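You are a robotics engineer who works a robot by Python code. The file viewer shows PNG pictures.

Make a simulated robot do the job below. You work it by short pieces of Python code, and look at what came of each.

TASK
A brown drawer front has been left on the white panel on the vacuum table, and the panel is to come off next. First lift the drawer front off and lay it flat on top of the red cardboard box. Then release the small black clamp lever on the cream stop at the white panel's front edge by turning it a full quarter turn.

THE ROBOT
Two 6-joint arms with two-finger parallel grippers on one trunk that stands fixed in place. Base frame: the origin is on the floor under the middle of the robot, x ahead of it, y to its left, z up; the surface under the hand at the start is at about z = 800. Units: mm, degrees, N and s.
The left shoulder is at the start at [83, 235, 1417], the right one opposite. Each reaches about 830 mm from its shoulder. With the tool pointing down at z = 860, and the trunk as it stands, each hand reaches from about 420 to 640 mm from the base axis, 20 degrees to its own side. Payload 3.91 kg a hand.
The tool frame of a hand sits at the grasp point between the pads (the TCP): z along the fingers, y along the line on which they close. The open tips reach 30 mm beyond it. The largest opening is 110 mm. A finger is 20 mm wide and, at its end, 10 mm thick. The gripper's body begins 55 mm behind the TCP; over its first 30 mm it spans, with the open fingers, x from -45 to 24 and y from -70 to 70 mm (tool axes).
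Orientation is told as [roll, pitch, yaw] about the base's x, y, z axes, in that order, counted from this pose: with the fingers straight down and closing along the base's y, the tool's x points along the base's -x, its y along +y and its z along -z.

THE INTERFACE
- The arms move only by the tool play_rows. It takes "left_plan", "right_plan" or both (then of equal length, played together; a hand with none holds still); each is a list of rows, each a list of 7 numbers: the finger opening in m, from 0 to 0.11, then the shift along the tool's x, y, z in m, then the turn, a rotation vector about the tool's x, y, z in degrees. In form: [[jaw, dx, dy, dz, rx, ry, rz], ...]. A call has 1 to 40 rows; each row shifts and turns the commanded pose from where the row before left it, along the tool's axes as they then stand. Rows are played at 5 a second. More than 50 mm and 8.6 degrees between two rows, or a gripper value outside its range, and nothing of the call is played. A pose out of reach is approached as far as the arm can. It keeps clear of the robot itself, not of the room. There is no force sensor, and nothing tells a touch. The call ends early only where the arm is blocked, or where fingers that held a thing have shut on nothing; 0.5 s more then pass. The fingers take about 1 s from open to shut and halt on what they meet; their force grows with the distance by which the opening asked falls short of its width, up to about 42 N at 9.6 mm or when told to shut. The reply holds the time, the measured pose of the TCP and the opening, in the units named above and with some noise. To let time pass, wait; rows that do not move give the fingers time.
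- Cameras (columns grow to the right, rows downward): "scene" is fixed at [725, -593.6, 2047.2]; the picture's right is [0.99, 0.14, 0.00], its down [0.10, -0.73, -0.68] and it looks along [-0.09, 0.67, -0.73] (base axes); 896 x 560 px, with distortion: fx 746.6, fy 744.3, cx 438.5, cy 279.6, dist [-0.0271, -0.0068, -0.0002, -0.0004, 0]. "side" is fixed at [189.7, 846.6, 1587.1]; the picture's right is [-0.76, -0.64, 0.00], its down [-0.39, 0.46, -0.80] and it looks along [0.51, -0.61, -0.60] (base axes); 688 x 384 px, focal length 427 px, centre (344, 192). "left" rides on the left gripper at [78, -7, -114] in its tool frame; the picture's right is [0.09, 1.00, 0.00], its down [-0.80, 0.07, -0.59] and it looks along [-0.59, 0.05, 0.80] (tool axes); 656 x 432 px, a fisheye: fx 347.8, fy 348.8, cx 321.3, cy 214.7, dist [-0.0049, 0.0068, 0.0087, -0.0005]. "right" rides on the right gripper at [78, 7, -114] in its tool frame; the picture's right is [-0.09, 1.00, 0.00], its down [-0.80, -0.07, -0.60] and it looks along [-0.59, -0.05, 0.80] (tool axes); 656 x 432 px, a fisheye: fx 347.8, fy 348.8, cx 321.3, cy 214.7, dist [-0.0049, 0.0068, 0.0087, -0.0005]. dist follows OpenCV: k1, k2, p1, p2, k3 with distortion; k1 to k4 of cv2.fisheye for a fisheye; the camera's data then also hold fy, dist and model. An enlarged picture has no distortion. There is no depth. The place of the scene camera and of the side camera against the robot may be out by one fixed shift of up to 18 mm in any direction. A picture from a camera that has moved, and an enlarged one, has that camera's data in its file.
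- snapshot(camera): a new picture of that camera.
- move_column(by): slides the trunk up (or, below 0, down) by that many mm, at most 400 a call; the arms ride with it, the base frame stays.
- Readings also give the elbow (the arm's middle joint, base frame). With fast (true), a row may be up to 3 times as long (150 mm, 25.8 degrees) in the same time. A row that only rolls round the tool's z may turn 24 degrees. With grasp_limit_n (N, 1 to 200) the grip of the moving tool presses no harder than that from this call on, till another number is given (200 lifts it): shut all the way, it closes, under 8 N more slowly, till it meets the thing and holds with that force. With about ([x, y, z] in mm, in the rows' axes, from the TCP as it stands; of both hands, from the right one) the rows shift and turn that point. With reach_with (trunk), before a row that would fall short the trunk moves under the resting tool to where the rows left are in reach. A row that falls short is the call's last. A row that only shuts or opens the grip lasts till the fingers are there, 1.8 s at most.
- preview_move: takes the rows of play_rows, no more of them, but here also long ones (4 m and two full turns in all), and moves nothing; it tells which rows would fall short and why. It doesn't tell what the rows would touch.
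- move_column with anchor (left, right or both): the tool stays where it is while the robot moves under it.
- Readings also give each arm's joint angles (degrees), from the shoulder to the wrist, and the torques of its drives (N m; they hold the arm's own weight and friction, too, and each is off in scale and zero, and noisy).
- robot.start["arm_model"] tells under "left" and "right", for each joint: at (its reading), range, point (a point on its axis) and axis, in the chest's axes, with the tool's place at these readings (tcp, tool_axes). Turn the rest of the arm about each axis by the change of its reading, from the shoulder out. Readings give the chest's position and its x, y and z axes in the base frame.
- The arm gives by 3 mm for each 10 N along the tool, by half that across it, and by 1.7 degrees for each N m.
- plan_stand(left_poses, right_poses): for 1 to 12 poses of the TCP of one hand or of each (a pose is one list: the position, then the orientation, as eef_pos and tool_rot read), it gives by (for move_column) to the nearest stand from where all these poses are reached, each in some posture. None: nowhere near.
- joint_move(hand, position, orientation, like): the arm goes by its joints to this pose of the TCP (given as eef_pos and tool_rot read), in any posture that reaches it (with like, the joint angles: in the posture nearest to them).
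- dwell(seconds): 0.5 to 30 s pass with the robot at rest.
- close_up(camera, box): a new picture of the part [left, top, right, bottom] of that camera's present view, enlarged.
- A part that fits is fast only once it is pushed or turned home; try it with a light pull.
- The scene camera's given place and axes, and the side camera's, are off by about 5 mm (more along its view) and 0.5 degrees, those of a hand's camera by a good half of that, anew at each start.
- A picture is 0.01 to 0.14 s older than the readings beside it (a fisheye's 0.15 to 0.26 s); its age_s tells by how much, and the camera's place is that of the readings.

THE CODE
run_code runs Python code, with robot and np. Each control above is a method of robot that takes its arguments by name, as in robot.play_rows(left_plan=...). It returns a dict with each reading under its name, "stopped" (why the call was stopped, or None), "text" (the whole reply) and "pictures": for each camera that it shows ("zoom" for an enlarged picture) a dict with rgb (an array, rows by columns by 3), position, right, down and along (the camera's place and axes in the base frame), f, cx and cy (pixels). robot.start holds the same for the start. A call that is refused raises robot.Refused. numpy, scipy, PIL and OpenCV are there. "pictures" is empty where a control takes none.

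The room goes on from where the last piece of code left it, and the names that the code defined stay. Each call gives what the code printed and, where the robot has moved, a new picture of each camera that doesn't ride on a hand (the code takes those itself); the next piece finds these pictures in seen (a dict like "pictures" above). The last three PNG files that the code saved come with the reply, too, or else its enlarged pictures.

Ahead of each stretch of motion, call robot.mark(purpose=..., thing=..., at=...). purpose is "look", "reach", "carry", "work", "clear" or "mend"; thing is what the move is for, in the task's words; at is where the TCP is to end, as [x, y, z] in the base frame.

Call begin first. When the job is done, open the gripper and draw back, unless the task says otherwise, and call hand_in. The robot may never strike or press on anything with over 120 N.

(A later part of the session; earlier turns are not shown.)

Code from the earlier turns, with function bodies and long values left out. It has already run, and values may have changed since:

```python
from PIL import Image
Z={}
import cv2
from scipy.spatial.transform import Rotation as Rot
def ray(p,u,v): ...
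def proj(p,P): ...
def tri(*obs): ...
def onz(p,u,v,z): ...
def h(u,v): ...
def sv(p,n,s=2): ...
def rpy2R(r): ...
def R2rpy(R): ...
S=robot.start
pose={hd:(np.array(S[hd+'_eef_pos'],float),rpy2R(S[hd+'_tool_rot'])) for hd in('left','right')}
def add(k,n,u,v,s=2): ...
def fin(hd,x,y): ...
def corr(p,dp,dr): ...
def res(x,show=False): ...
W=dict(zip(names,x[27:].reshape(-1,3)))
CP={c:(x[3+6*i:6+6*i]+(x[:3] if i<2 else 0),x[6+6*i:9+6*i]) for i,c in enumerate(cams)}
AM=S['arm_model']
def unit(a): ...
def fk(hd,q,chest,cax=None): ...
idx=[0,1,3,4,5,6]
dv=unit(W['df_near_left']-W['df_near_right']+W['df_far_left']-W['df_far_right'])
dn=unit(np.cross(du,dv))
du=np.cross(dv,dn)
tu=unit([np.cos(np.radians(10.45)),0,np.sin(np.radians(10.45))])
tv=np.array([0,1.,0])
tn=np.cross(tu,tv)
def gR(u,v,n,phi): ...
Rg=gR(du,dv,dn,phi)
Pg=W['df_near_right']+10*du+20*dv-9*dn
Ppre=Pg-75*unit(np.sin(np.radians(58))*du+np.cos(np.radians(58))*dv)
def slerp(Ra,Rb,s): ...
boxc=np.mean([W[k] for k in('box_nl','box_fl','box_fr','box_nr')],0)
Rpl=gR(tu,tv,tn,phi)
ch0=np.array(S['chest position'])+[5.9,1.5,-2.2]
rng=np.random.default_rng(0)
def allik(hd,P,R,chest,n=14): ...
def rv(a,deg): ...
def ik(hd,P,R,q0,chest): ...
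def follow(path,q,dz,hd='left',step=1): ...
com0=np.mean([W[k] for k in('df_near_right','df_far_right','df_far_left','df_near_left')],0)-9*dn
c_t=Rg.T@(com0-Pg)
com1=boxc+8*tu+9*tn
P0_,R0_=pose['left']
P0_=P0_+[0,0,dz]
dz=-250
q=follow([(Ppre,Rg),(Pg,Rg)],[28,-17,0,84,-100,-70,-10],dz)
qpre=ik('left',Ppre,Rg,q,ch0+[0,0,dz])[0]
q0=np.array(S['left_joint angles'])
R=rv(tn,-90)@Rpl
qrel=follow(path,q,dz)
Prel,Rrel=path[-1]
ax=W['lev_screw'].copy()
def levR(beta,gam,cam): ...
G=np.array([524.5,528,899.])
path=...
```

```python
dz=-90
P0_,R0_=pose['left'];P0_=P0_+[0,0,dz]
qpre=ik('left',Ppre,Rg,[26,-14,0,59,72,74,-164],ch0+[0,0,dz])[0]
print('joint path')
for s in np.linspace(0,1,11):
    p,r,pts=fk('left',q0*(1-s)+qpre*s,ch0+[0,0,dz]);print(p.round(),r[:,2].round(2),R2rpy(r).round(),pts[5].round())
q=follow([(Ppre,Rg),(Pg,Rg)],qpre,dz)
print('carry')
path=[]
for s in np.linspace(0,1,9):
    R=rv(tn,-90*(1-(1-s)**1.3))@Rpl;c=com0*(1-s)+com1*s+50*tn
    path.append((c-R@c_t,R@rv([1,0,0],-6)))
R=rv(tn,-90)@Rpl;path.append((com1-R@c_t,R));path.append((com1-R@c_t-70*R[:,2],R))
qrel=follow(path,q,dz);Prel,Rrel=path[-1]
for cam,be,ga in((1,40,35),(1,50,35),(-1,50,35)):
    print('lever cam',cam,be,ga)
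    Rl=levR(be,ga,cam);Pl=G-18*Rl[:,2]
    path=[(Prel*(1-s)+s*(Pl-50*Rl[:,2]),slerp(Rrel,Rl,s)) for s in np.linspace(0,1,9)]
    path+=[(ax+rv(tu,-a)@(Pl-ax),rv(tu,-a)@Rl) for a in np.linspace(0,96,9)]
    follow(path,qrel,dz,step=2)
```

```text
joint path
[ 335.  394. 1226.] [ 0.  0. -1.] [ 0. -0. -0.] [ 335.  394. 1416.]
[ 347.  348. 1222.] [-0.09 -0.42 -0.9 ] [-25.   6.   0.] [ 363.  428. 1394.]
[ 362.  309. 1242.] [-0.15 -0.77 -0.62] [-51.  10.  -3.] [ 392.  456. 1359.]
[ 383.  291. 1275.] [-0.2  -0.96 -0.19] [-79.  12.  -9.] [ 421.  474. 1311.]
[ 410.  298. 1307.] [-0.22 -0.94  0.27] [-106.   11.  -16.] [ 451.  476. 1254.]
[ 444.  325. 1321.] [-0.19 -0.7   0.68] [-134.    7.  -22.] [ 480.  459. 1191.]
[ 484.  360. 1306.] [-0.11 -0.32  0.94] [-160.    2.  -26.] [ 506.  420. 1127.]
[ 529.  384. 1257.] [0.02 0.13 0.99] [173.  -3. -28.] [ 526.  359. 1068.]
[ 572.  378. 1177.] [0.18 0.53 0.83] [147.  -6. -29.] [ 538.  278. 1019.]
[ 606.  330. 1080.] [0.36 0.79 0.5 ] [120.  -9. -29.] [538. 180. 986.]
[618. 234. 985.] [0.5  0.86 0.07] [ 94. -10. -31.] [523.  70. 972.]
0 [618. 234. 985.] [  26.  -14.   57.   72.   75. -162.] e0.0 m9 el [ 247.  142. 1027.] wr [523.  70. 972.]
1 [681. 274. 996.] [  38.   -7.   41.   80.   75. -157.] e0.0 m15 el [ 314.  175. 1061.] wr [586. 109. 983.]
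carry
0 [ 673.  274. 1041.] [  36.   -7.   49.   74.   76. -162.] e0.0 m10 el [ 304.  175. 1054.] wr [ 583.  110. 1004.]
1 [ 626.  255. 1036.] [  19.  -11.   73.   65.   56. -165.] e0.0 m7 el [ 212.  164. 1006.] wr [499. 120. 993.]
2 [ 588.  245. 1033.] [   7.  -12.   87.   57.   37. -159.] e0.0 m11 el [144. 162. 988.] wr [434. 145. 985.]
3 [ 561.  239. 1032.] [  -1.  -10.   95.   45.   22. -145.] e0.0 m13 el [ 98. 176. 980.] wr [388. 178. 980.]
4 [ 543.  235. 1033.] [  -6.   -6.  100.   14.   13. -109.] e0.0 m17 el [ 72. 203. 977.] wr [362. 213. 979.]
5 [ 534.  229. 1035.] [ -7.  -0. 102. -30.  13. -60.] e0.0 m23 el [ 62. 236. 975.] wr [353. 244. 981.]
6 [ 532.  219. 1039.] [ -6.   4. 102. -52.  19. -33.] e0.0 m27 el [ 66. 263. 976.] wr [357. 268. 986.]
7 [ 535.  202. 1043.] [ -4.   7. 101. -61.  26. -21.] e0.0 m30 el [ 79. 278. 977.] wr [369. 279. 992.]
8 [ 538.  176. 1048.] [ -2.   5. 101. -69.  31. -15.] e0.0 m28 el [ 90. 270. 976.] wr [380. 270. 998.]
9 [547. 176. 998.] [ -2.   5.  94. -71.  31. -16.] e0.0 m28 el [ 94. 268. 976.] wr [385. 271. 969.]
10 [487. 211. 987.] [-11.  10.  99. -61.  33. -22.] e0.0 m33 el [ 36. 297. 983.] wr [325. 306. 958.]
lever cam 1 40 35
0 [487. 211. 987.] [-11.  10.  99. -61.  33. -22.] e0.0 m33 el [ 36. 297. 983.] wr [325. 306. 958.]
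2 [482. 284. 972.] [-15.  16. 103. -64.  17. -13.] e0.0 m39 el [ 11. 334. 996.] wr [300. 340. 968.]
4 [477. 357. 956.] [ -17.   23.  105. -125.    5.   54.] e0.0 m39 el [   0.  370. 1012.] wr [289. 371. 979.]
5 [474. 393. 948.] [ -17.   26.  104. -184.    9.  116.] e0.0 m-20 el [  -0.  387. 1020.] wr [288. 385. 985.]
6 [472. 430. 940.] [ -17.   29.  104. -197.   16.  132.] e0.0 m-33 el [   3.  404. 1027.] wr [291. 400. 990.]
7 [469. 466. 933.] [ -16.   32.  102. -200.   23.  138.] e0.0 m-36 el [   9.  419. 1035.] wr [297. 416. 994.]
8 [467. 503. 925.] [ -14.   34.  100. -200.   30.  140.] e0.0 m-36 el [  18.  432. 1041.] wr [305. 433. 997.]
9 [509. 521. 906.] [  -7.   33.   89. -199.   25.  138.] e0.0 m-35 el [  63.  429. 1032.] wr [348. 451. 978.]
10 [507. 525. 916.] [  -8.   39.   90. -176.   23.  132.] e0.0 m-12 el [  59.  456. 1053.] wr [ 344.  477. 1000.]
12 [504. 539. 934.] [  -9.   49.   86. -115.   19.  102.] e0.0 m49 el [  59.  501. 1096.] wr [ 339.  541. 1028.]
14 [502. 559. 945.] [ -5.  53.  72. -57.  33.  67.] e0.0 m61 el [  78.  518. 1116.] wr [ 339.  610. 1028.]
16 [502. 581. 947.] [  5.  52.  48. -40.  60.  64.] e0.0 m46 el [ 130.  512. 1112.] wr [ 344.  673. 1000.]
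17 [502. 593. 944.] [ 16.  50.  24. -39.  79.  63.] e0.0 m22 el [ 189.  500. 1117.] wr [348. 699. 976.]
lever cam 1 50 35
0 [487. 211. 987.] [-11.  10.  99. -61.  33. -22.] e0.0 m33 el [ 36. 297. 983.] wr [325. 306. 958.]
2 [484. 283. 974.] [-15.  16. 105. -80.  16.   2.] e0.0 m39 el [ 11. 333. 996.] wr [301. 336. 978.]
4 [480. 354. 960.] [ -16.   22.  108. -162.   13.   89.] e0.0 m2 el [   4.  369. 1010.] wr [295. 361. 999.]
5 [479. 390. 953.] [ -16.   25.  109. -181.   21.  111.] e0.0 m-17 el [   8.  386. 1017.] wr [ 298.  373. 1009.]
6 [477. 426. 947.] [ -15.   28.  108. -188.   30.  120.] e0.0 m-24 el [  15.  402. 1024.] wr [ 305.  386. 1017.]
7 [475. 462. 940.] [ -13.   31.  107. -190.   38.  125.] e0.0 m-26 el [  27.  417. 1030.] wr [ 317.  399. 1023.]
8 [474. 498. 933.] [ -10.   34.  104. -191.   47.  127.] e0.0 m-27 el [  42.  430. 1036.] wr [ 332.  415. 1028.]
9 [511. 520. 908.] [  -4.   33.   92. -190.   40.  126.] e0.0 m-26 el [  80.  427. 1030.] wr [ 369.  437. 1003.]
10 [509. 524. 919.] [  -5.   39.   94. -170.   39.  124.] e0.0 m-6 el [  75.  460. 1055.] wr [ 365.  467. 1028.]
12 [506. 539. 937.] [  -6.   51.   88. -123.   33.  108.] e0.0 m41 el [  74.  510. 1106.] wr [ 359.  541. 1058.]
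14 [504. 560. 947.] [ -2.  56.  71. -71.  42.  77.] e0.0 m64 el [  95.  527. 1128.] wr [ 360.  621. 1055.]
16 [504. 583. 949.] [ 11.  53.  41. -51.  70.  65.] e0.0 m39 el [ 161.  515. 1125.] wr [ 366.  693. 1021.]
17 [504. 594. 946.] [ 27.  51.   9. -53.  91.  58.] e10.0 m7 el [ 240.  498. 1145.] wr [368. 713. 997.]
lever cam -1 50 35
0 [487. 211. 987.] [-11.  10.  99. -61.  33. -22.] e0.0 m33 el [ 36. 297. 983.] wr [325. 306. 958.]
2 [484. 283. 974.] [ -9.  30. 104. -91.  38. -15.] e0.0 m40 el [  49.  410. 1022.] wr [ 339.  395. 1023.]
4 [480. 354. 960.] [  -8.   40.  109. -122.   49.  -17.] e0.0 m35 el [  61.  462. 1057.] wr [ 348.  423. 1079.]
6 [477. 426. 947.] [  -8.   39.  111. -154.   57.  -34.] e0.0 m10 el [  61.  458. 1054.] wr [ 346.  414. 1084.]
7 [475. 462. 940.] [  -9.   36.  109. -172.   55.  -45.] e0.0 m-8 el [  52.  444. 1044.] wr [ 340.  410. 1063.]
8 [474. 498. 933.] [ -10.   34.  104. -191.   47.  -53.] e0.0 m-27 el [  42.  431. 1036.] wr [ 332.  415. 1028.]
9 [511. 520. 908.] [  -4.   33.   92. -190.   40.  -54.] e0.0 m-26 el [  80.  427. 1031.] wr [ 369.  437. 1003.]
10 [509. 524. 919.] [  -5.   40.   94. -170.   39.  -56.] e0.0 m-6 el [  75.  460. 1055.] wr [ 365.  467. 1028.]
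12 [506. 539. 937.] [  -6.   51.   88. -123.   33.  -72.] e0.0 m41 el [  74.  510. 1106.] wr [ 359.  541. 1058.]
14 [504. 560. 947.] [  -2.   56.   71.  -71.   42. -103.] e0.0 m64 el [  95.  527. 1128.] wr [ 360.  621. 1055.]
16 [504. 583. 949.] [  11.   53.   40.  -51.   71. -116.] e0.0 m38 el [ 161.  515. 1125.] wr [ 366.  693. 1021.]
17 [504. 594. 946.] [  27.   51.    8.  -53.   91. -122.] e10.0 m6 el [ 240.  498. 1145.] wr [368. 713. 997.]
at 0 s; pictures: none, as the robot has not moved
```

```python
def cc(p,c):return corr(p,*CP[c])
def boxpts(lo,hi,st=5):
    g=[np.linspace(l,h_,max(2,int(np.ceil((h_-l)/st))+1)) for l,h_ in zip(lo,hi)]
    P=np.stack(np.meshgrid(*g,indexing='ij'),-1).reshape(-1,3)
    return P[((P==np.array(lo))|(P==np.array(hi))).any(1)]
def gboxes(w):
    a=w/2
    return {'f+':([-10,a,10],[10,a+10,30]),'f-':([-10,-a-10,10],[10,-a,30]),'f+b':([-10,a,-35],[10,a+15,10]),'f-b':([-10,-a-15,-35],[10,-a,10]),
     'c+':([-13,a,-58],[13,a+17,-33]),'c-':([-13,-a-17,-58],[13,-a,-33]),
     'body':([-24,-57,-103],[24,57,-55]),'block':([-45,-24,-102],[-24,24,-62]),'cam':([30,-22,-138],[102,8,-104])}
def gpts(w):
    o={k:boxpts(*b) for k,b in gboxes(w).items()}
    t=np.linspace(0,2*np.pi,36,endpoint=False)
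    o['ring']=np.array([[35*np.cos(a),35*np.sin(a),z] for a in t for z in np.linspace(-160,-103,10)])
    o['wrist']=np.array([[50*np.cos(a)*np.cos(b),50*np.sin(a)*np.cos(b),-190+50*np.sin(b)] for a in t for b in np.linspace(-1.4,1.4,11)])
    return o
def sdf(P,b):
    o,R,lo,hi=b;L=(P-o)@R;c=(np.array(lo)+hi)/2;e=(np.array(hi)-lo)/2
    d=np.abs(L-c)-e;return np.linalg.norm(np.maximum(d,0),axis=1)+np.minimum(d.max(1),0)
TR=np.stack([tu,tv,tn],1);DR=np.stack([du,dv,dn],1)
ENV={'drawer':(W['df_near_right'],DR,[0,0,-18],[200,400,0]),'panel':(W['panel_nr'],TR,[0,0,-18],[400,720,0]),
'box':(boxc,TR,[-50,-70,-124],[50,70,0]),'table':(W['tcorner'],TR,[0,-32,-40],[700,1300,0]),'rail':(np.array([452,-136,866.]),np.eye(3),[0,0,-50],[49,1300,0]),
'stop':(W['stop_tr'],TR,[-1,-1.5,-86],[31,59,1])}
def clear(P,R,w,skip=()):
    g=gpts(w);out={}
    for en,b in ENV.items():
        if en in skip:continue
        out[en]=min((round(float(sdf(P+p@R.T,b).min()),1),k) for k,p in g.items())
    return out
def drawbox(im,p,o,R,lo,hi,s=1,col=(0,255,0)):
    Vs=np.array([[x,y,z] for x in(lo[0],hi[0]) for y in(lo[1],hi[1]) for z in(lo[2],hi[2])],float)@R.T+o
    for i in range(8):
        for j in(1,2,4):
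            if not i&j:
                L=np.linspace(Vs[i],Vs[i|j],25);L=L[(L-p['position'])@p['along']>15]
                if len(L)>1:cv2.polylines(im,[np.round(((proj(p,L)+.5)*s-.5)*8).astype(np.int32)],False,col,1,cv2.LINE_AA,3)
def up(p,s=2):return cv2.resize(p['rgb'],None,fx=s,fy=s,interpolation=cv2.INTER_CUBIC)
for n,c,fn in(('sc_lh','scene','a.png'),('sd_lh','side','b.png')):
    p=cc(Z[n],c);im=up(p)
    for k,b in gboxes(110).items():drawbox(im,p,*pose['left'],*b,s=2)
    for k in('ring','wrist'):
        for u,v in proj(p,pose['left'][0]+gpts(110)[k]@pose['left'][1].T):cv2.circle(im,(int(u*2),int(v*2)),1,(255,0,0),-1)
    Image.fromarray(im).save(fn)
print(clear(Pg,Rg,50));print(clear(Ppre,Rg,50));print(clear((Pg+Ppre)/2,Rg,50))
print(clear(pose['right'][0]+[0,0,-240],pose['right'][1],110))
def onplane(p,u,v,P,n):
    o,d=ray(p,u,v);return o+d*((P-o)@n)/(d@n)
print(onplane(cc(Z['r_fing'],'right'),*h(945,600),W['hole'],tn))
print([onplane(cc(Z['scene_df'],'scene'),u,v,W['hole'],tn).round() for u,v in((332,520),(528,520))])
dz=-240
for upz in (50,70):
  Pj=Ppre+[0,0,upz]
  qj=ik('left',Pj,Rg,[28,-17,0,84,-100,-70,-10],ch0+[0,0,dz])[0];print(qj.round(1))
  for s in np.linspace(.7,1,7):
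    p,r,pts=fk('left',q0*(1-s)+qj*s,ch0+[0,0,dz]);c=clear(p,r,110);print(p.round(),{k:c[k] for k in('drawer','panel','box')})
```

```text
{'drawer': (16.0, 'f+'), 'panel': (3.7, 'f-'), 'box': (7.4, 'block'), 'table': (51.9, 'body'), 'rail': (86.4, 'cam'), 'stop': (269.5, 'f-')}
{'drawer': (34.0, 'f+'), 'panel': (43.3, 'f-'), 'box': (46.7, 'block'), 'table': (52.9, 'body'), 'rail': (58.7, 'wrist'), 'stop': (287.0, 'f-')}
{'drawer': (16.0, 'f+'), 'panel': (23.5, 'f-'), 'box': (23.7, 'block'), 'table': (52.4, 'body'), 'rail': (73.7, 'wrist'), 'stop': (275.9, 'f-')}
{'drawer': (418.5, 'c+'), 'panel': (469.8, 'c+'), 'box': (179.3, 'c+'), 'table': (26.5, 'f+b'), 'rail': (133.0, 'f+b'), 'stop': (709.2, 'c+')}
[ 736.92248975 -137.56375079  897.41948677]
[array([688., 315., 888.]), array([815., 314., 912.])]
[ 31.3 -18.    0.   89.1 -98.5 -69.7 -20.3]
[ 640.  338. 1163.] {'drawer': (88.6, 'block'), 'panel': (52.4, 'wrist'), 'box': (157.8, 'block')}
[ 644.  336. 1145.] {'drawer': (72.1, 'block'), 'panel': (47.7, 'wrist'), 'box': (135.6, 'block')}
[ 645.  329. 1123.] {'drawer': (55.4, 'c-'), 'panel': (46.9, 'body'), 'box': (114.0, 'block')}
[ 644.  315. 1100.] {'drawer': (35.1, 'c-'), 'panel': (35.9, 'c-'), 'box': (92.1, 'block')}
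[ 639.  294. 1077.] {'drawer': (14.5, 'f-b'), 'panel': (28.4, 'c-'), 'box': (67.4, 'block')}
[ 630.  267. 1055.] {'drawer': (5.6, 'f-'), 'panel': (19.4, 'f-'), 'box': (48.0, 'block')}
[ 618.  234. 1035.] {'drawer': (21.0, 'f-'), 'panel': (44.2, 'f-'), 'box': (39.0, 'block')}
[ 33.  -17.9   0.   90.8 -97.3 -70.2 -23.7]
[ 636.  334. 1181.] {'drawer': (101.6, 'block'), 'panel': (63.2, 'wrist'), 'box': (162.8, 'block')}
[ 640.  333. 1163.] {'drawer': (86.0, 'block'), 'panel': (58.9, 'wrist'), 'box': (142.2, 'block')}
[ 642.  326. 1143.] {'drawer': (71.1, 'body'), 'panel': (65.3, 'body'), 'box': (117.7, 'wrist')}
[ 641.  313. 1121.] {'drawer': (49.9, 'c-'), 'panel': (55.7, 'c-'), 'box': (98.6, 'block')}
[ 637.  293. 1098.] {'drawer': (32.9, 'f-b'), 'panel': (47.2, 'c-'), 'box': (71.2, 'block')}
[ 629.  266. 1075.] {'drawer': (16.9, 'f-b'), 'panel': (37.0, 'f-b'), 'box': (53.9, 'block')}
[ 618.  234. 1055.] {'drawer': (17.4, 'f-'), 'panel': (47.3, 'f-'), 'box': (45.2, 'block')}
at 0 s; pictures: a.png, b.png
```

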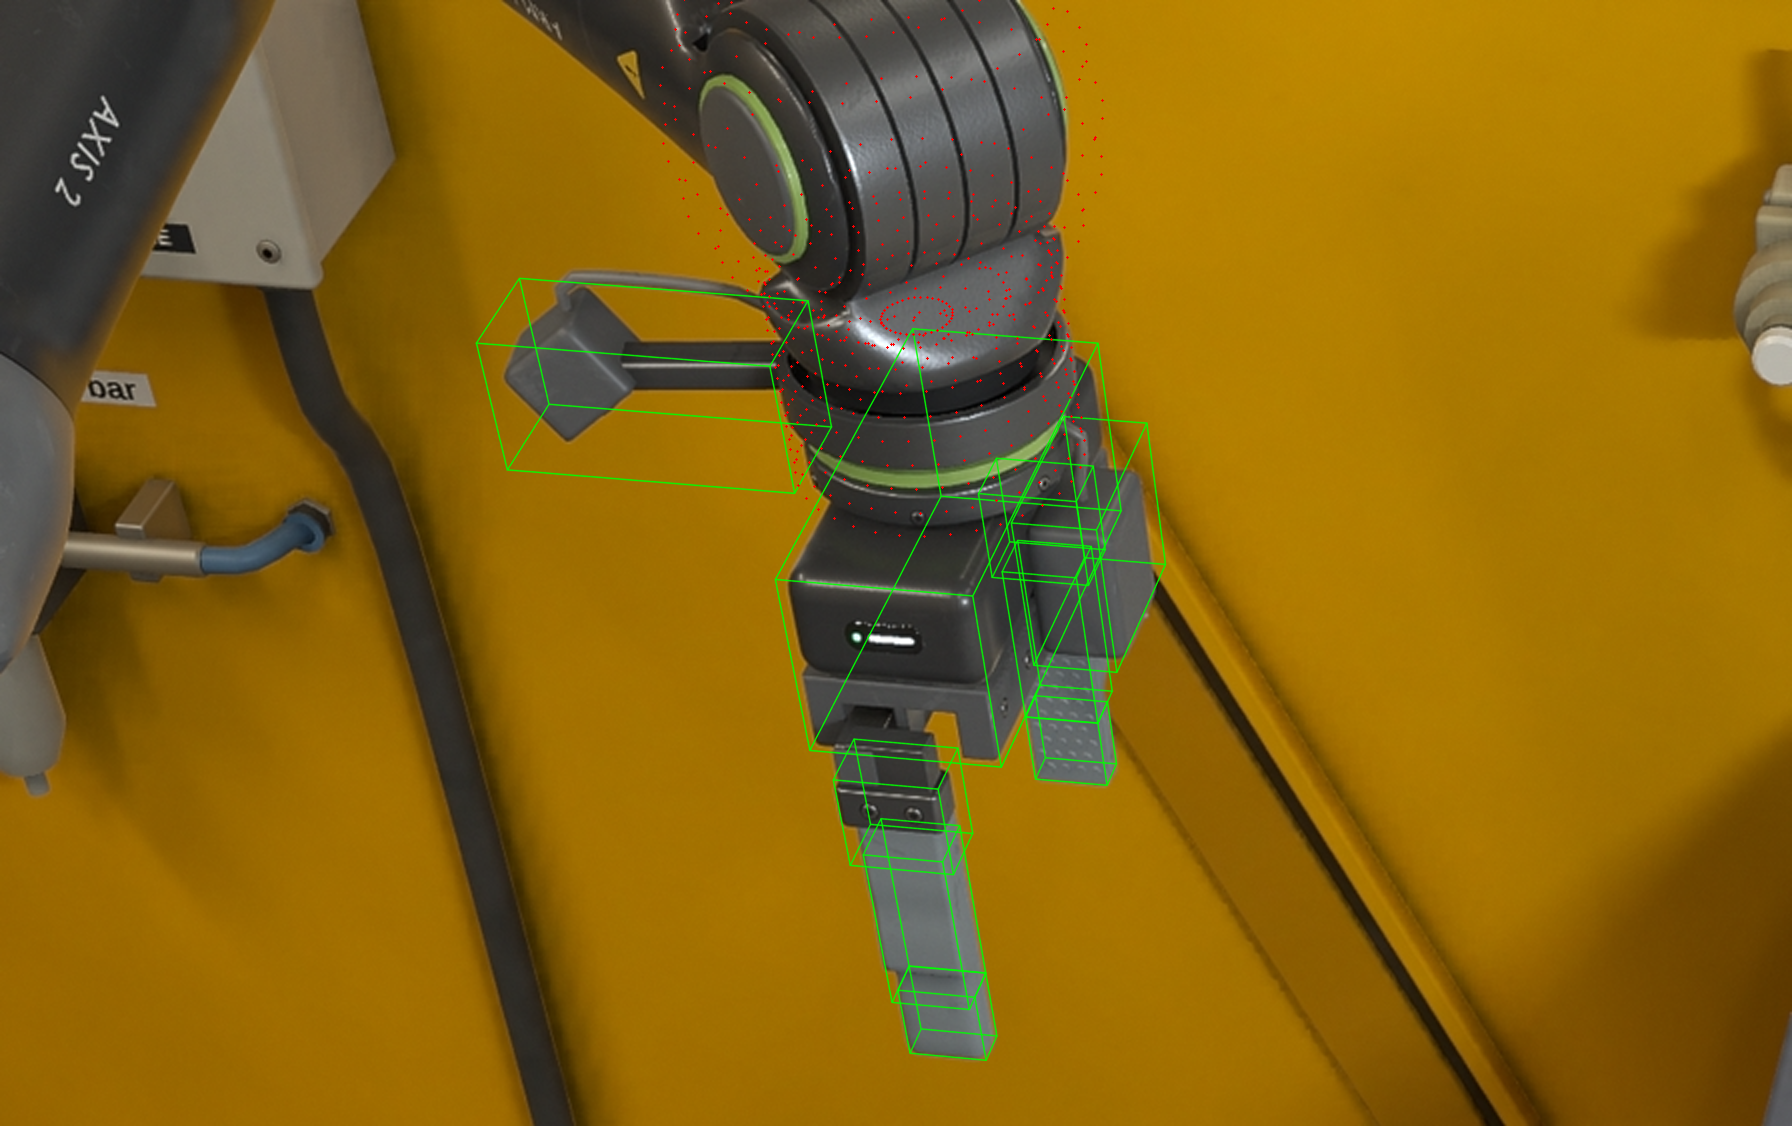

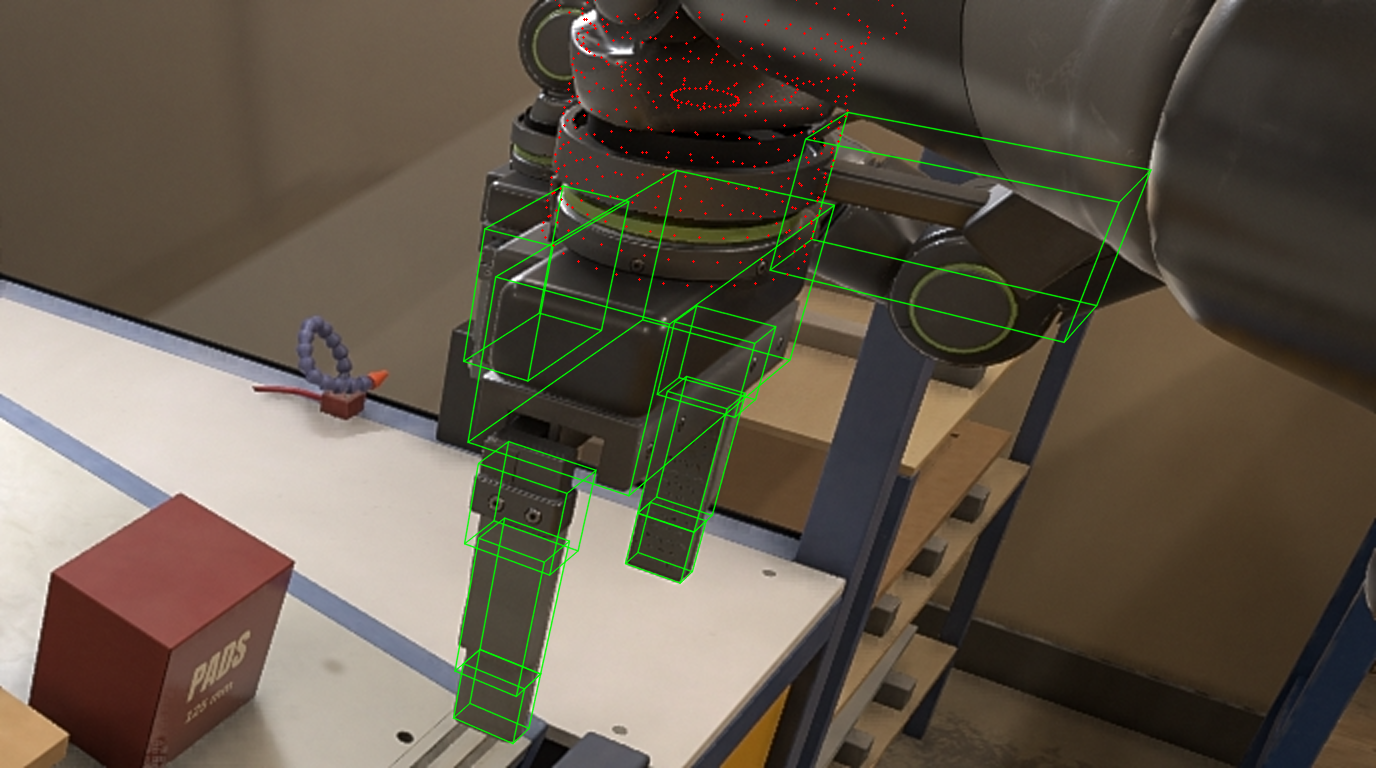

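```python
dz=-240
Pj=np.array([565,250,1045.]);Rj=gR(du,dv,dn,42)
qj=ik('left',Pj,Rj,[28,-17,0,84,-100,-70,-10],ch0+[0,0,dz])[0];print(qj.round(1))
worst=999
for s in np.linspace(0,1,21):
    p,r,pts=fk('left',q0*(1-s)+qj*s,ch0+[0,0,dz]);c=clear(p,r,110);m=min(c.items(),key=lambda a:a[1]);worst=min(worst,m[1][0])
    if round(s*20)%2==0:print(p.round(),m)
def show(r):
    print('stopped:',r['stopped'])
    for k in('t','left_eef_pos','left_tool_rot','left_width','left_joint angles','left_joint torques','left_elbow','right_eef_pos','chest position'):print(' ',k,r.get(k))
if worst>35 and qj[1]>-20:
    robot.mark(purpose='reach',thing='brown drawer front',at=[float(v) for v in Pg.round()])
    r=robot.move_column(by=dz);show(r)
```

```text
[ 17.4 -22.8   0.  110.5 -90.1 -49.5 -34.2]
[ 335.  394. 1076.] ('rail', (208.9, 'f-'))
[ 387.  341. 1059.] ('rail', (153.6, 'f+'))
[ 435.  291. 1067.] ('rail', (134.5, 'f+'))
[ 476.  256. 1092.] ('panel', (120.9, 'f+'))
[ 510.  240. 1124.] ('panel', (138.2, 'body'))
[ 537.  242. 1150.] ('panel', (131.6, 'block'))
[ 558.  257. 1163.] ('panel', (121.4, 'block'))
[ 572.  274. 1156.] ('panel', (99.3, 'block'))
[ 578.  284. 1130.] ('panel', (75.7, 'body'))
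[ 577.  278. 1090.] ('panel', (52.9, 'c-'))
[ 565.  250. 1045.] ('panel', (34.4, 'f-'))
at 0 s; pictures: none, as the robot has not moved
```

```python
Pj=np.array([578,272,1062.]);Rj=gR(du,dv,dn,42)
qj=ik('left',Pj,Rj,[28,-17,0,84,-100,-70,-10],ch0+[0,0,dz])[0];print(qj.round(1))
worst=999
for s in np.linspace(0,1,21):
    p,r,pts=fk('left',q0*(1-s)+qj*s,ch0+[0,0,dz]);c=clear(p,r,110);m=min(c.items(),key=lambda a:a[1]);worst=min(worst,m[1][0])
print(worst)
if worst>35 and qj[1]>-20:
    robot.mark(purpose='reach',thing='brown drawer front',at=[float(v) for v in Pg.round()])
    r=robot.move_column(by=dz);show(r)
```

```text
[ 21.4 -16.4   0.  110.9 -82.2 -54.1 -38.6]
31.4
at 0 s; pictures: none, as the robot has not moved
```

```python
Pj=np.array([576,265,1066.])
qj=ik('left',Pj,Rj,qj,ch0+[0,0,dz])[0];print(qj.round(1))
print(min(min(v[0] for v in clear(*fk('left',q0*(1-s)+qj*s,ch0+[0,0,dz])[:2],110).values()) for s in np.linspace(0,1,21)))
robot.mark(purpose='reach',thing='brown drawer front',at=[float(v) for v in Pg.round()])
r=robot.move_column(by=dz);show(r)
```

```text
[ 21.5 -18.1   0.  111.2 -83.5 -53.6 -39.2]
37.8
stopped: None
  t 3.4
  left_eef_pos [334.8, 393.5, 1076.0]
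  left_tool_rot [0.2, 0.2, -0.2]
  left_width 110.0
  left_joint angles [10.6, 105.3, 0.0, 131.0, -71.7, 87.9, -138.3]
  left_joint torques [4.23, 11.01, -0.79, -0.81, -0.02, -0.23, 0.06]
  left_elbow [100.9, 569.6, 1275.5]
  right_eef_pos [642.2, -234.4, 878.8]
  chest position [4.0, 1.7, 1176.9]
at 3 s; pictures: scene, side
```

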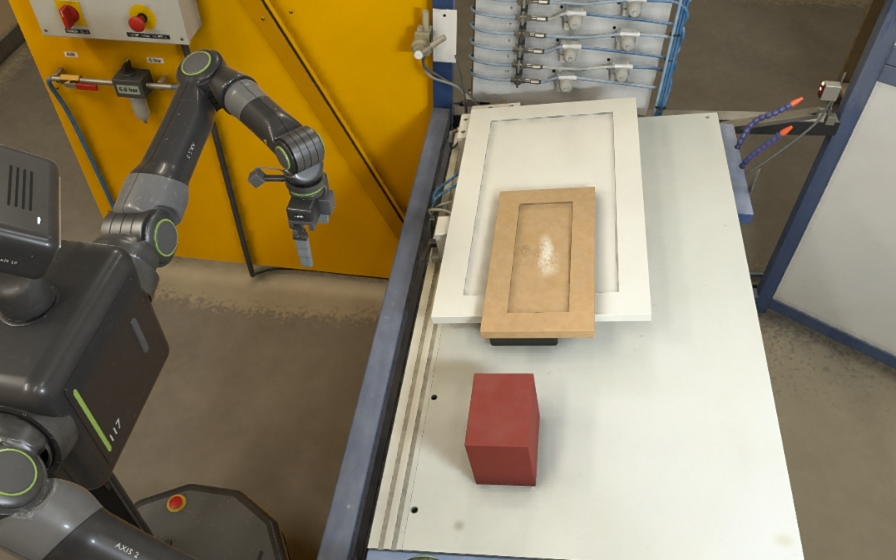

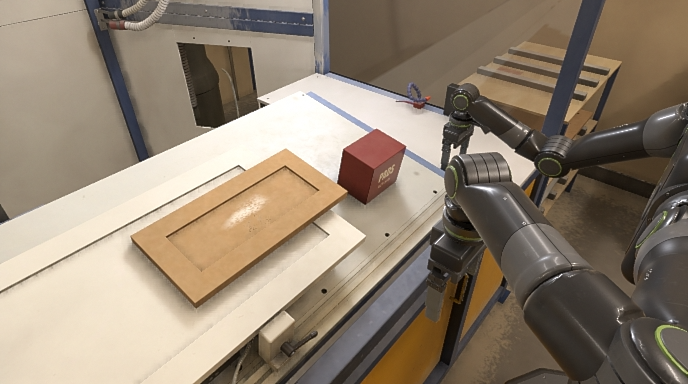

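```python
Z['l1']=robot.snapshot(camera='left')['pictures']['left']
uv=proj(Z['l1'],W['lev_screw'])[0];print(uv)
bx=[int(min(uv[0]-80,520)),int(max(0,uv[1]-65)),int(min(656,uv[0]+50)),int(uv[1]+65)]
zz=robot.close_up(camera='left',box=bx);Z['l1_lev']=zz['pictures']['zoom']
robot.mark(purpose='reach',thing='brown drawer front',at=[float(v) for v in Pg.round()])
r=robot.joint_move(hand='left',position=[float(v) for v in Pj],orientation=[float(v) for v in R2rpy(Rj)],like=[float(v) for v in qj]);show(r)
Z['l2']=robot.snapshot(camera='left')['pictures']['left']
sv(Z['l1_lev'],'a.png');sv(Z['l2'],'b.png')
```

```text
[454.00171931 258.50501454]
Traceback (most recent call last):
  File "code17", line 7, in <module>
    r=robot.joint_move(hand='left',position=[float(v) for v in Pj],orientation=[float(v) for v in R2rpy(Rj)],like=[float(v) for v in qj]);show(r)
Refused: it found no way there; nothing moved
at 3 s; pictures: scene, side, 022_zoom.png
```

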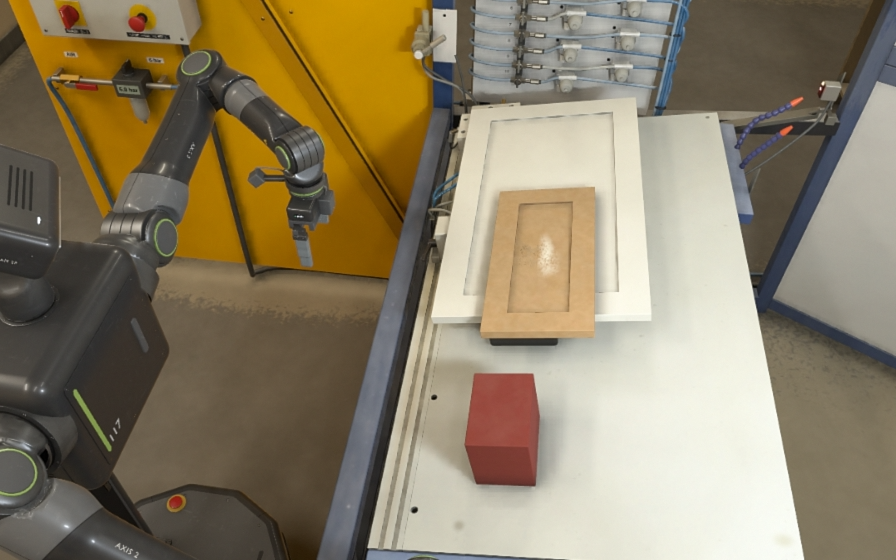

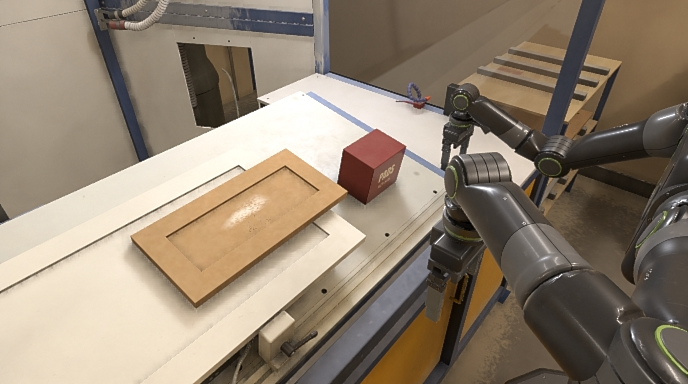

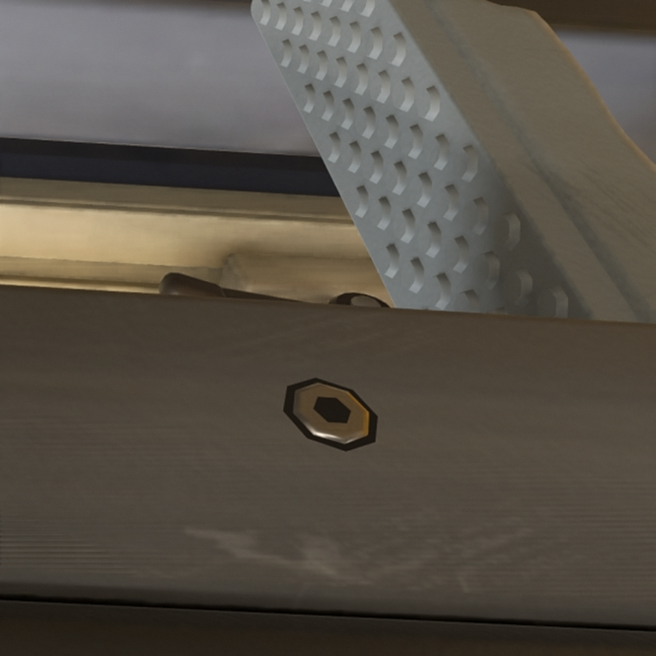

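```python
def torows(P,R,path):
    rows=[]
    for p,r_,w in path:
        rows.append([w/1000]+list(R.T@(p-P)/1000)+list(Rot.from_matrix(R.T@r_).as_rotvec(degrees=True)));P,R=p,r_
    return [[float(v) for v in a] for a in rows]
def ortho(R):return Rot.from_matrix(R).as_matrix()
cur=(np.array(r['left_eef_pos']),rpy2R(r['left_tool_rot']))
q0=np.array(r['left_joint angles']);ch=ch0+[-.8,-.9,-240.4]
def jpath(qa,qb,n):
    return [(fk('left',qa*(1-s)+qb*s,ch)[0],ortho(fk('left',qa*(1-s)+qb*s,ch)[1]),60) for s in np.linspace(0,1,n+1)[1:]]
pa=jpath(q0,qj,22)+[((Pj+Ppre)/2,slerp(Rj,Rg,.5),50),(Ppre,Rg,50),(Pg,Rg,50)]
for s in np.linspace(0,1,11):
    R=rv(tn,-90*(1-(1-s)**1.3))@Rpl;c=com0*(1-s)+com1*s+50*tn
    pa.append((c-R@c_t,R@rv([1,0,0],-6),18))
R=rv(tn,-90)@Rpl;pa.append((com1-R@c_t,R,18));pa.append((com1-R@c_t-70*R[:,2],R,50))
pv=robot.preview_move(left_plan=torows(*cur,pa));print(len(pa),pv['text'])
```

```text
38 left hand would fall short: row 14, 15, 16, 17, 18, 19, 20, 21, 22, 23, 24, 25, 28, 29, 30, 31, 32, 33, 34, 35, 36, 37, 38 (row 14: the arm can't take that pose from this posture; short by 6.0 mm and 6.0 degrees; another posture of the arm reaches the last pose; with reach_with the robot looks for a place from which the rows are in reach)
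at 3 s; pictures: scene, side
```

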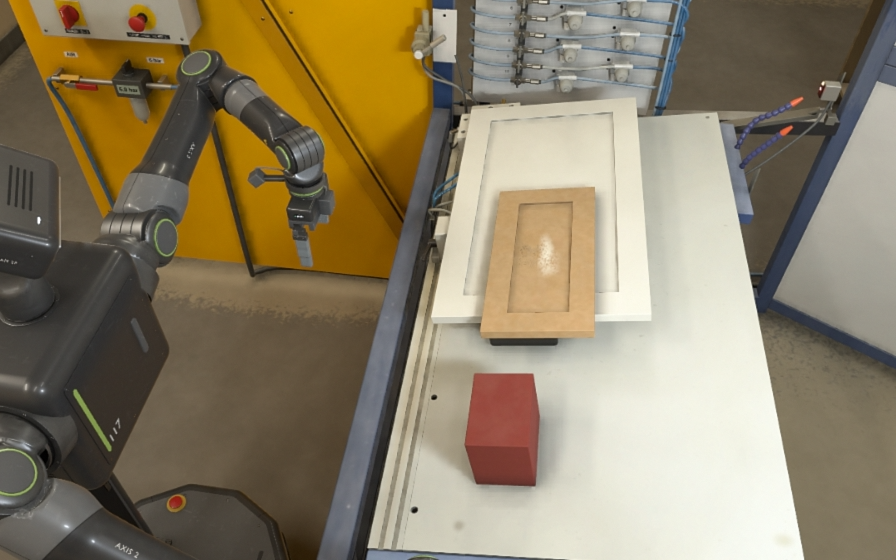

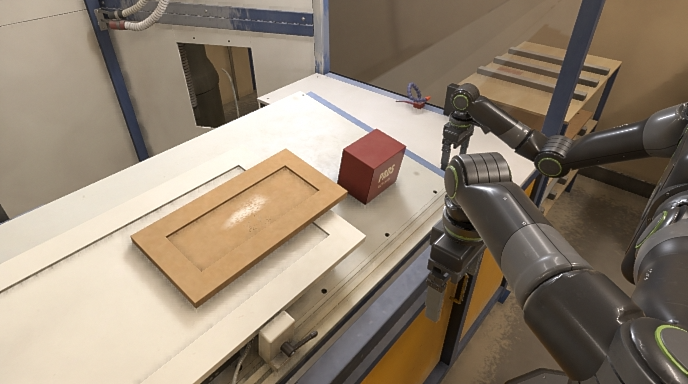

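```python
def P7(P,R):return [float(v) for v in list(P)+list(R2rpy(R))]
q=qj
for i in list(range(19,38)):
    P,R,_=pa[i];q,e=ik('left',P,R,q,ch)
    t=robot.plan_stand(left_poses=[P7(P,R)])['text']
    t2=robot.preview_move(left_plan=torows(*cur,[pa[i]]))['text']
    print(i+1,P.round(),q[idx].round(),t,'|',t2[:230])
```

```text
20 [ 582.  291. 1111.] [ 21.  -7. 113. -82. -41. -48.] by: 0.0 | left hand would fall short: row 1 (row 1: joint 2 at its end (1 is at the shoulder); short by 239.0 mm and 108.0 degrees; another posture of the arm reaches the last pose; with reach_with the robot looks for a place from which the
21 [ 580.  280. 1088.] [ 21. -12. 112. -83. -47. -44.] by: -100.0 | left hand would fall short: row 1 (row 1: joint 2 at its end (1 is at the shoulder); short by 238.0 mm and 97.0 degrees; the last pose is in reach with the trunk moved by -50.0 mm; with reach_with the robot looks for a place from 
22 [ 575.  264. 1066.] [ 22. -18. 111. -83. -54. -39.] by: -100.0 | left hand would fall short: row 1 (row 1: joint 2 at its end (1 is at the shoulder); short by 239.0 mm and 87.0 degrees; the last pose is in reach with the trunk moved by -100.0 mm; with reach_with the robot looks for a place from
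23 [ 597.  250. 1026.] [ 24. -18.  98. -95. -60. -24.] by: -200.0 | left hand would fall short: row 1 (row 1: joint 2 at its end (1 is at the shoulder); short by 269.0 mm and 86.0 degrees; the last pose is in reach with the trunk moved by -150.0 mm; with reach_with the robot looks for a place from
24 [618. 234. 985.] [  28.  -17.   84. -101.  -69.  -11.] by: -200.0 | left hand would fall short: row 1 (row 1: joint 2 at its end (1 is at the shoulder); short by 303.0 mm and 86.0 degrees; the last pose is in reach with the trunk moved by -150.0 mm; with reach_with the robot looks for a place from
25 [681. 274. 996.] [ 38.  -7.  72. -91. -72.  -8.] by: -200.0 | left hand would fall short: row 1 (row 1: joint 2 at its end (1 is at the shoulder); short by 337.0 mm and 86.0 degrees; another posture of the arm reaches the last pose; with reach_with the robot looks for a place from which the 
26 [ 673.  274. 1041.] [ 39.  -7.  75. -98. -71. -11.] by: -100.0 | left hand would fall short: row 1 (row 1: joint 2 at its end (1 is at the shoulder); short by 324.0 mm and 92.0 degrees; another posture of the arm reaches the last pose; with reach_with the robot looks for a place from which the 
27 [ 634.  258. 1037.] [ 27. -12.  92. -97. -55. -17.] by: 0.0 | left hand would fall short: row 1 (row 1: joint 2 at its end (1 is at the shoulder); short by 296.0 mm and 95.0 degrees; another posture of the arm reaches the last pose; with reach_with the robot looks for a place from which the 
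28 [ 602.  249. 1034.] [ 17. -15. 105. -90. -39. -25.] by: -100.0 | left hand would fall short: row 1 (row 1: joint 2 at its end (1 is at the shoulder); short by 271.0 mm and 98.0 degrees; the last pose is in reach with the trunk moved by -100.0 mm; with reach_with the robot looks for a place from
29 [ 576.  242. 1033.] [ 10. -15. 114. -74. -27. -38.] by: -200.0 | left hand would fall short: row 1 (row 1: joint 2 at its end (1 is at the shoulder); short by 251.0 mm and 100.0 degrees; the last pose is in reach with the trunk moved by -150.0 mm; with reach_with the robot looks for a place fro
30 [ 556.  238. 1032.] [  5. -12. 120. -46. -20. -60.] by: 0.0 | left hand would fall short: row 1 (row 1: joint 2 at its end (1 is at the shoulder); short by 235.0 mm and 103.0 degrees; another posture of the arm reaches the last pose; with reach_with the robot looks for a place from which the
31 [ 543.  235. 1033.] [  2.  -6. 124. -16. -19. -81.] by: 0.0 | left hand would fall short: row 1 (row 1: joint 2 at its end (1 is at the shoulder); short by 224.0 mm and 106.0 degrees; another posture of the arm reaches the last pose; with reach_with the robot looks for a place from which the
32 [ 535.  230. 1035.] [  1.   1. 126.   7. -20. -95.] by: 0.0 | left hand would fall short: row 1 (row 1: joint 2 at its end (1 is at the shoulder); short by 217.0 mm and 108.0 degrees; another posture of the arm reaches the last pose; with reach_with the robot looks for a place from which the
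33 [ 532.  223. 1037.] [   1.    7.  126.   26.  -21. -106.] by: 0.0 | left hand would fall short: row 1 (row 1: joint 2 at its end (1 is at the shoulder); short by 213.0 mm and 109.0 degrees; another posture of the arm reaches the last pose; with reach_with the robot looks for a place from which the
34 [ 533.  213. 1040.] [   2.   12.  125.   43.  -22. -117.] by: 0.0 | left hand would fall short: row 1 (row 1: joint 2, 3 at its end (1 is at the shoulder); short by 214.0 mm and 111.0 degrees; another posture of the arm reaches the last pose; with reach_with the robot looks for a place from which 
35 [ 536.  198. 1044.] [   4.   13.  124.   55.  -25. -126.] by: 0.0 | left hand would fall short: row 1 (row 1: joint 2, 3 at its end (1 is at the shoulder); short by 222.0 mm and 113.0 degrees; another posture of the arm reaches the last pose; with reach_with the robot looks for a place from which 
36 [ 538.  176. 1048.] [   6.   11.  123.   60.  -30. -131.] by: 0.0 | left hand would fall short: row 1 (row 1: joint 2, 3 at its end (1 is at the shoulder); short by 236.0 mm and 116.0 degrees; another posture of the arm reaches the last pose; with reach_with the robot looks for a place from which 
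37 [547. 176. 998.] [   4.   10.  119.   61.  -32. -136.] by: 0.0 | left hand would fall short: row 1 (row 1: joint 2, 3 at its end (1 is at the shoulder); short by 251.0 mm and 116.0 degrees; another posture of the arm reaches the last pose; with reach_with the robot looks for a place from which 
38 [487. 211. 987.] [  -7.   18.  125.   71.  -26. -140.] by: 0.0 | left hand would fall short: row 1 (row 1: joint 3 at its end (1 is at the shoulder); short by 202.0 mm and 116.0 degrees; another posture of the arm reaches the last pose; with reach_with the robot looks for a place from which the
at 3 s; pictures: scene, side
```

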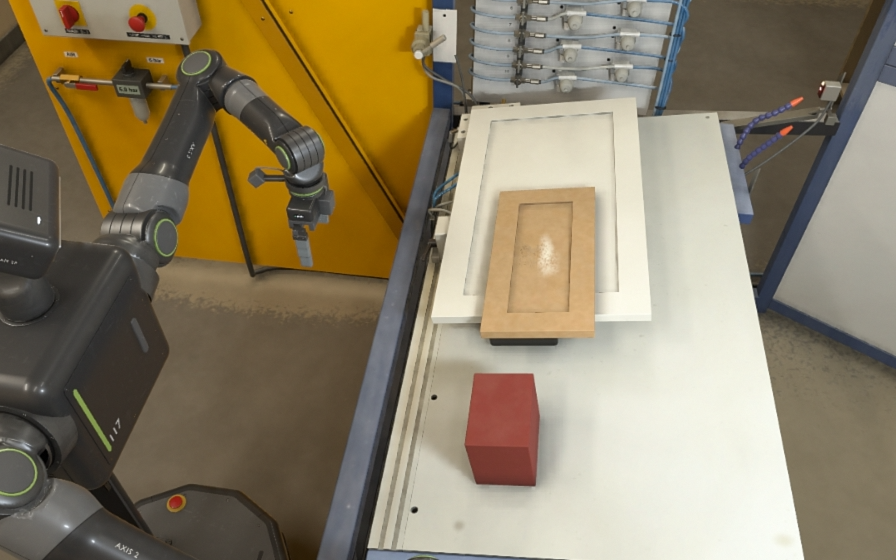

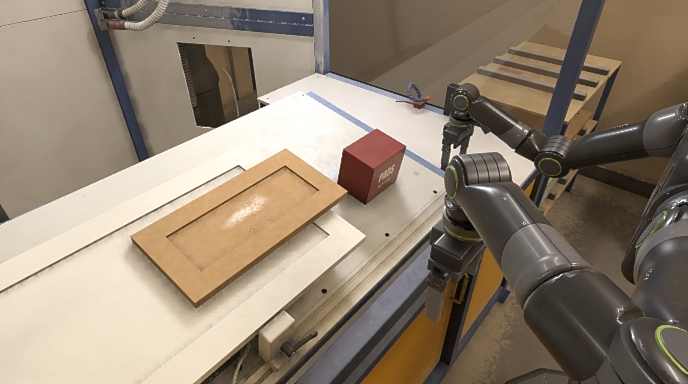

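```python
def reachable(q):
    p,R,_=fk('left',np.array(q,float),ch)
    t=robot.preview_move(left_plan=torows(*cur,[(p,ortho(R),60)]))['text']
    return ('another posture' in t) or ('fall short' not in t)
for j1,j4 in((3,120),(10,112),(18,100),(25,90),(32,80),(40,75)):
    lo,hi=-22,-4
    for it in range(5):
        m=(lo+hi)/2
        if reachable([j1,m,0,j4,-90,-55,-15]):hi=m
        else:lo=m
    print(j1,j4,lo,hi,fk('left',np.array([j1,hi,0,j4,-90,-55,-15.]),ch)[2][5].round())
```

```text
3 120 -13.0 -12.4375 [376. 185. 972.]
10 112 -12.4375 -11.875 [420. 169. 974.]
18 100 -11.3125 -10.75 [473. 149. 968.]
25 90 -13.0 -12.4375 [512. 116. 972.]
32 80 -15.8125 -15.25 [543.  72. 981.]
40 75 -17.5 -16.9375 [ 566.   37. 1024.]
at 3 s; pictures: scene, side
```

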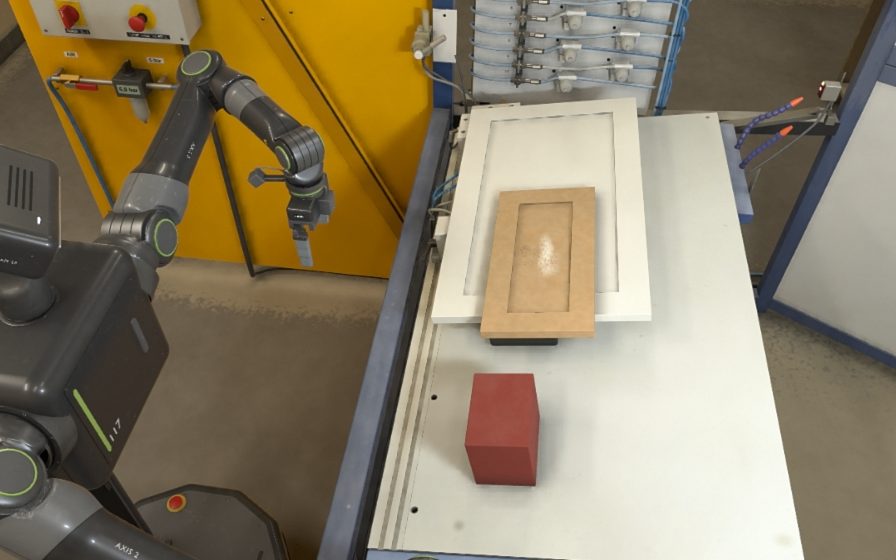

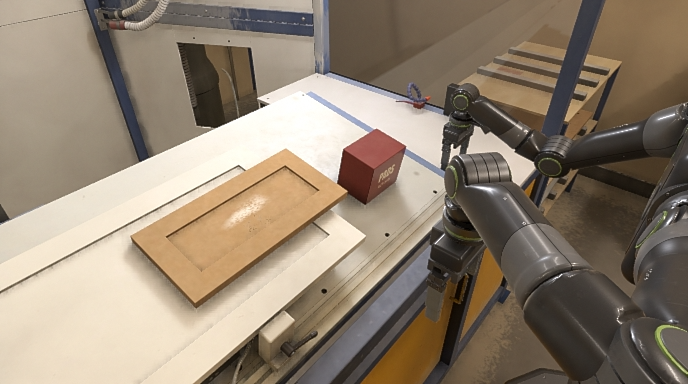

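```python
Pj=np.array([585,272,1062.]);Rj=gR(du,dv,dn,68)
qj=ik('left',Pj,Rj,[15,-8,0,114,-70,-35,-50],ch)[0];print(qj.round(1))
cl=[min(clear(*fk('left',q0*(1-s)+qj*s,ch)[:2],110).items(),key=lambda a:a[1]) for s in np.linspace(0,1,21)]
print(cl[-6:]);print([fk('left',q0*(1-s)+qj*s,ch)[0].round().tolist() for s in np.linspace(0,1,11)])
from scipy.interpolate import PchipInterpolator as Pch
o=W['df_near_right']-9*dn
lj=DR.T@(Pj-o);print(lj)
keys=np.array([list(lj)+[68,110],[-62,15,28,64,62],[-45,14,2,59,50],[-20,15,0,47,50],[10,19.5,0,31,50]])
sp=Pch([0,.22,.42,.68,1],keys)
def appr(s):
    k=sp(s);return (o+DR@k[:3],gR(du,dv,dn,k[3]),float(k[4]))
q=qj
for s in np.linspace(0,1,13):
    P,R,w=appr(s);q,e=ik('left',P,R,q,ch);c=clear(P,R,min(110,w+30) if s<.4 else w)
    print(round(s,2),P.round(),q[idx].round(1),{k:c[k] for k in('drawer','panel','box','table','rail')})
```

```text
[ 14.6  -4.2   0.  120.8 -41.4 -41.  -59.7]
[('panel', (129.7, 'body')), ('panel', (110.5, 'body')), ('panel', (91.9, 'c-')), ('panel', (68.2, 'c-')), ('panel', (50.8, 'c-')), ('panel', (33.7, 'f-'))]
[[335.0, 394.0, 1076.0], [368.0, 333.0, 1061.0], [399.0, 277.0, 1072.0], [428.0, 237.0, 1101.0], [455.0, 219.0, 1138.0], [481.0, 221.0, 1171.0], [507.0, 240.0, 1190.0], [532.0, 265.0, 1187.0], [555.0, 286.0, 1162.0], [574.0, 291.0, 1117.0], [585.0, 272.0, 1062.0]]
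[-72.21717587  16.16347852  82.00017359]
0.0 [ 585.  272. 1062.] [ 14.6  -4.2 120.8 -41.4 -41.  -59.7] {'drawer': (41.4, 'f-'), 'panel': (33.7, 'f-'), 'box': (123.7, 'f-'), 'table': (118.3, 'c-'), 'rail': (121.0, 'wrist')}
0.08 [ 592.  271. 1039.] [ 13.4  -5.4 116.8 -47.7 -37.3 -53.6] {'drawer': (37.8, 'f-'), 'panel': (18.2, 'f-'), 'box': (121.0, 'block'), 'table': (94.5, 'c-'), 'rail': (97.0, 'wrist')}
0.17 [ 600.  270. 1020.] [ 13.   -6.2 112.8 -54.7 -35.3 -46.8] {'drawer': (33.8, 'f-'), 'panel': (17.3, 'f-'), 'box': (113.4, 'block'), 'table': (80.0, 'c-'), 'rail': (77.0, 'wrist')}
0.25 [ 608.  269. 1006.] [ 13.4  -6.9 109.1 -61.4 -34.7 -40.2] {'drawer': (31.4, 'f-'), 'panel': (17.3, 'f-'), 'box': (106.2, 'block'), 'table': (69.6, 'c-'), 'rail': (62.3, 'wrist')}
0.33 [617. 268. 994.] [ 14.4  -7.3 105.1 -68.  -35.1 -33.6] {'drawer': (31.9, 'f-'), 'panel': (17.5, 'f-'), 'box': (97.0, 'block'), 'table': (59.3, 'c-'), 'rail': (50.6, 'wrist')}
0.42 [626. 268. 988.] [ 16.1  -7.7 101.7 -73.2 -37.  -28.7] {'drawer': (20.1, 'f-'), 'panel': (16.6, 'f-'), 'box': (86.8, 'block'), 'table': (53.6, 'body'), 'rail': (45.7, 'wrist')}
0.5 [634. 268. 989.] [ 18.3  -8.2  98.8 -77.5 -40.4 -25.3] {'drawer': (16.6, 'f-'), 'panel': (15.4, 'f-'), 'box': (75.9, 'block'), 'table': (52.6, 'body'), 'rail': (47.2, 'wrist')}
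0.58 [642. 268. 989.] [ 21.1  -8.7  95.2 -81.7 -44.9 -21.8] {'drawer': (15.7, 'f-'), 'panel': (13.8, 'f-'), 'box': (64.1, 'block'), 'table': (52.0, 'body'), 'rail': (49.6, 'wrist')}
0.67 [650. 269. 991.] [ 24.1  -8.9  91.3 -85.2 -49.8 -18.7] {'drawer': (16.0, 'f+'), 'panel': (12.2, 'f-'), 'box': (53.2, 'block'), 'table': (51.7, 'body'), 'rail': (52.9, 'wrist')}
0.75 [658. 269. 992.] [ 27.1  -8.9  87.3 -87.7 -54.8 -16.1] {'drawer': (16.0, 'f+'), 'panel': (10.5, 'f-'), 'box': (43.5, 'block'), 'table': (51.8, 'body'), 'rail': (58.8, 'wrist')}
0.83 [665. 270. 993.] [ 30.4  -8.6  82.8 -89.5 -60.  -13.6] {'drawer': (16.0, 'f+'), 'panel': (8.6, 'f-'), 'box': (32.7, 'block'), 'table': (51.8, 'body'), 'rail': (67.7, 'wrist')}
0.92 [673. 272. 995.] [ 33.8  -8.1  77.9 -90.7 -65.3 -11.2] {'drawer': (16.0, 'f+'), 'panel': (6.5, 'f-'), 'box': (20.8, 'block'), 'table': (51.9, 'body'), 'rail': (79.3, 'wrist')}
1.0 [681. 273. 996.] [ 37.5  -7.5  72.5 -91.3 -70.8  -8.8] {'drawer': (16.0, 'f+'), 'panel': (4.4, 'f-'), 'box': (8.2, 'block'), 'table': (51.9, 'body'), 'rail': (85.8, 'cam')}
at 3 s; pictures: none, as the robot has not moved
```

```python
robot.mark(purpose='reach',thing='brown drawer front',at=[float(v) for v in Pg.round()])
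r=robot.joint_move(hand='left',position=[float(v) for v in Pj],orientation=[float(v) for v in R2rpy(Rj)],like=[float(v) for v in qj]);show(r)
print(Pj,R2rpy(Rj))
Z['l2']=robot.snapshot(camera='left')['pictures']['left']
sv(Z['l2'],'b.png')
```

```text
Traceback (most recent call last):
  File "code22", line 3, in <module>
    r=robot.joint_move(hand='left',position=[float(v) for v in Pj],orientation=[float(v) for v in R2rpy(Rj)],like=[float(v) for v in qj]);show(r)
Refused: it found no way there; nothing moved
at 3 s; pictures: scene, side
```

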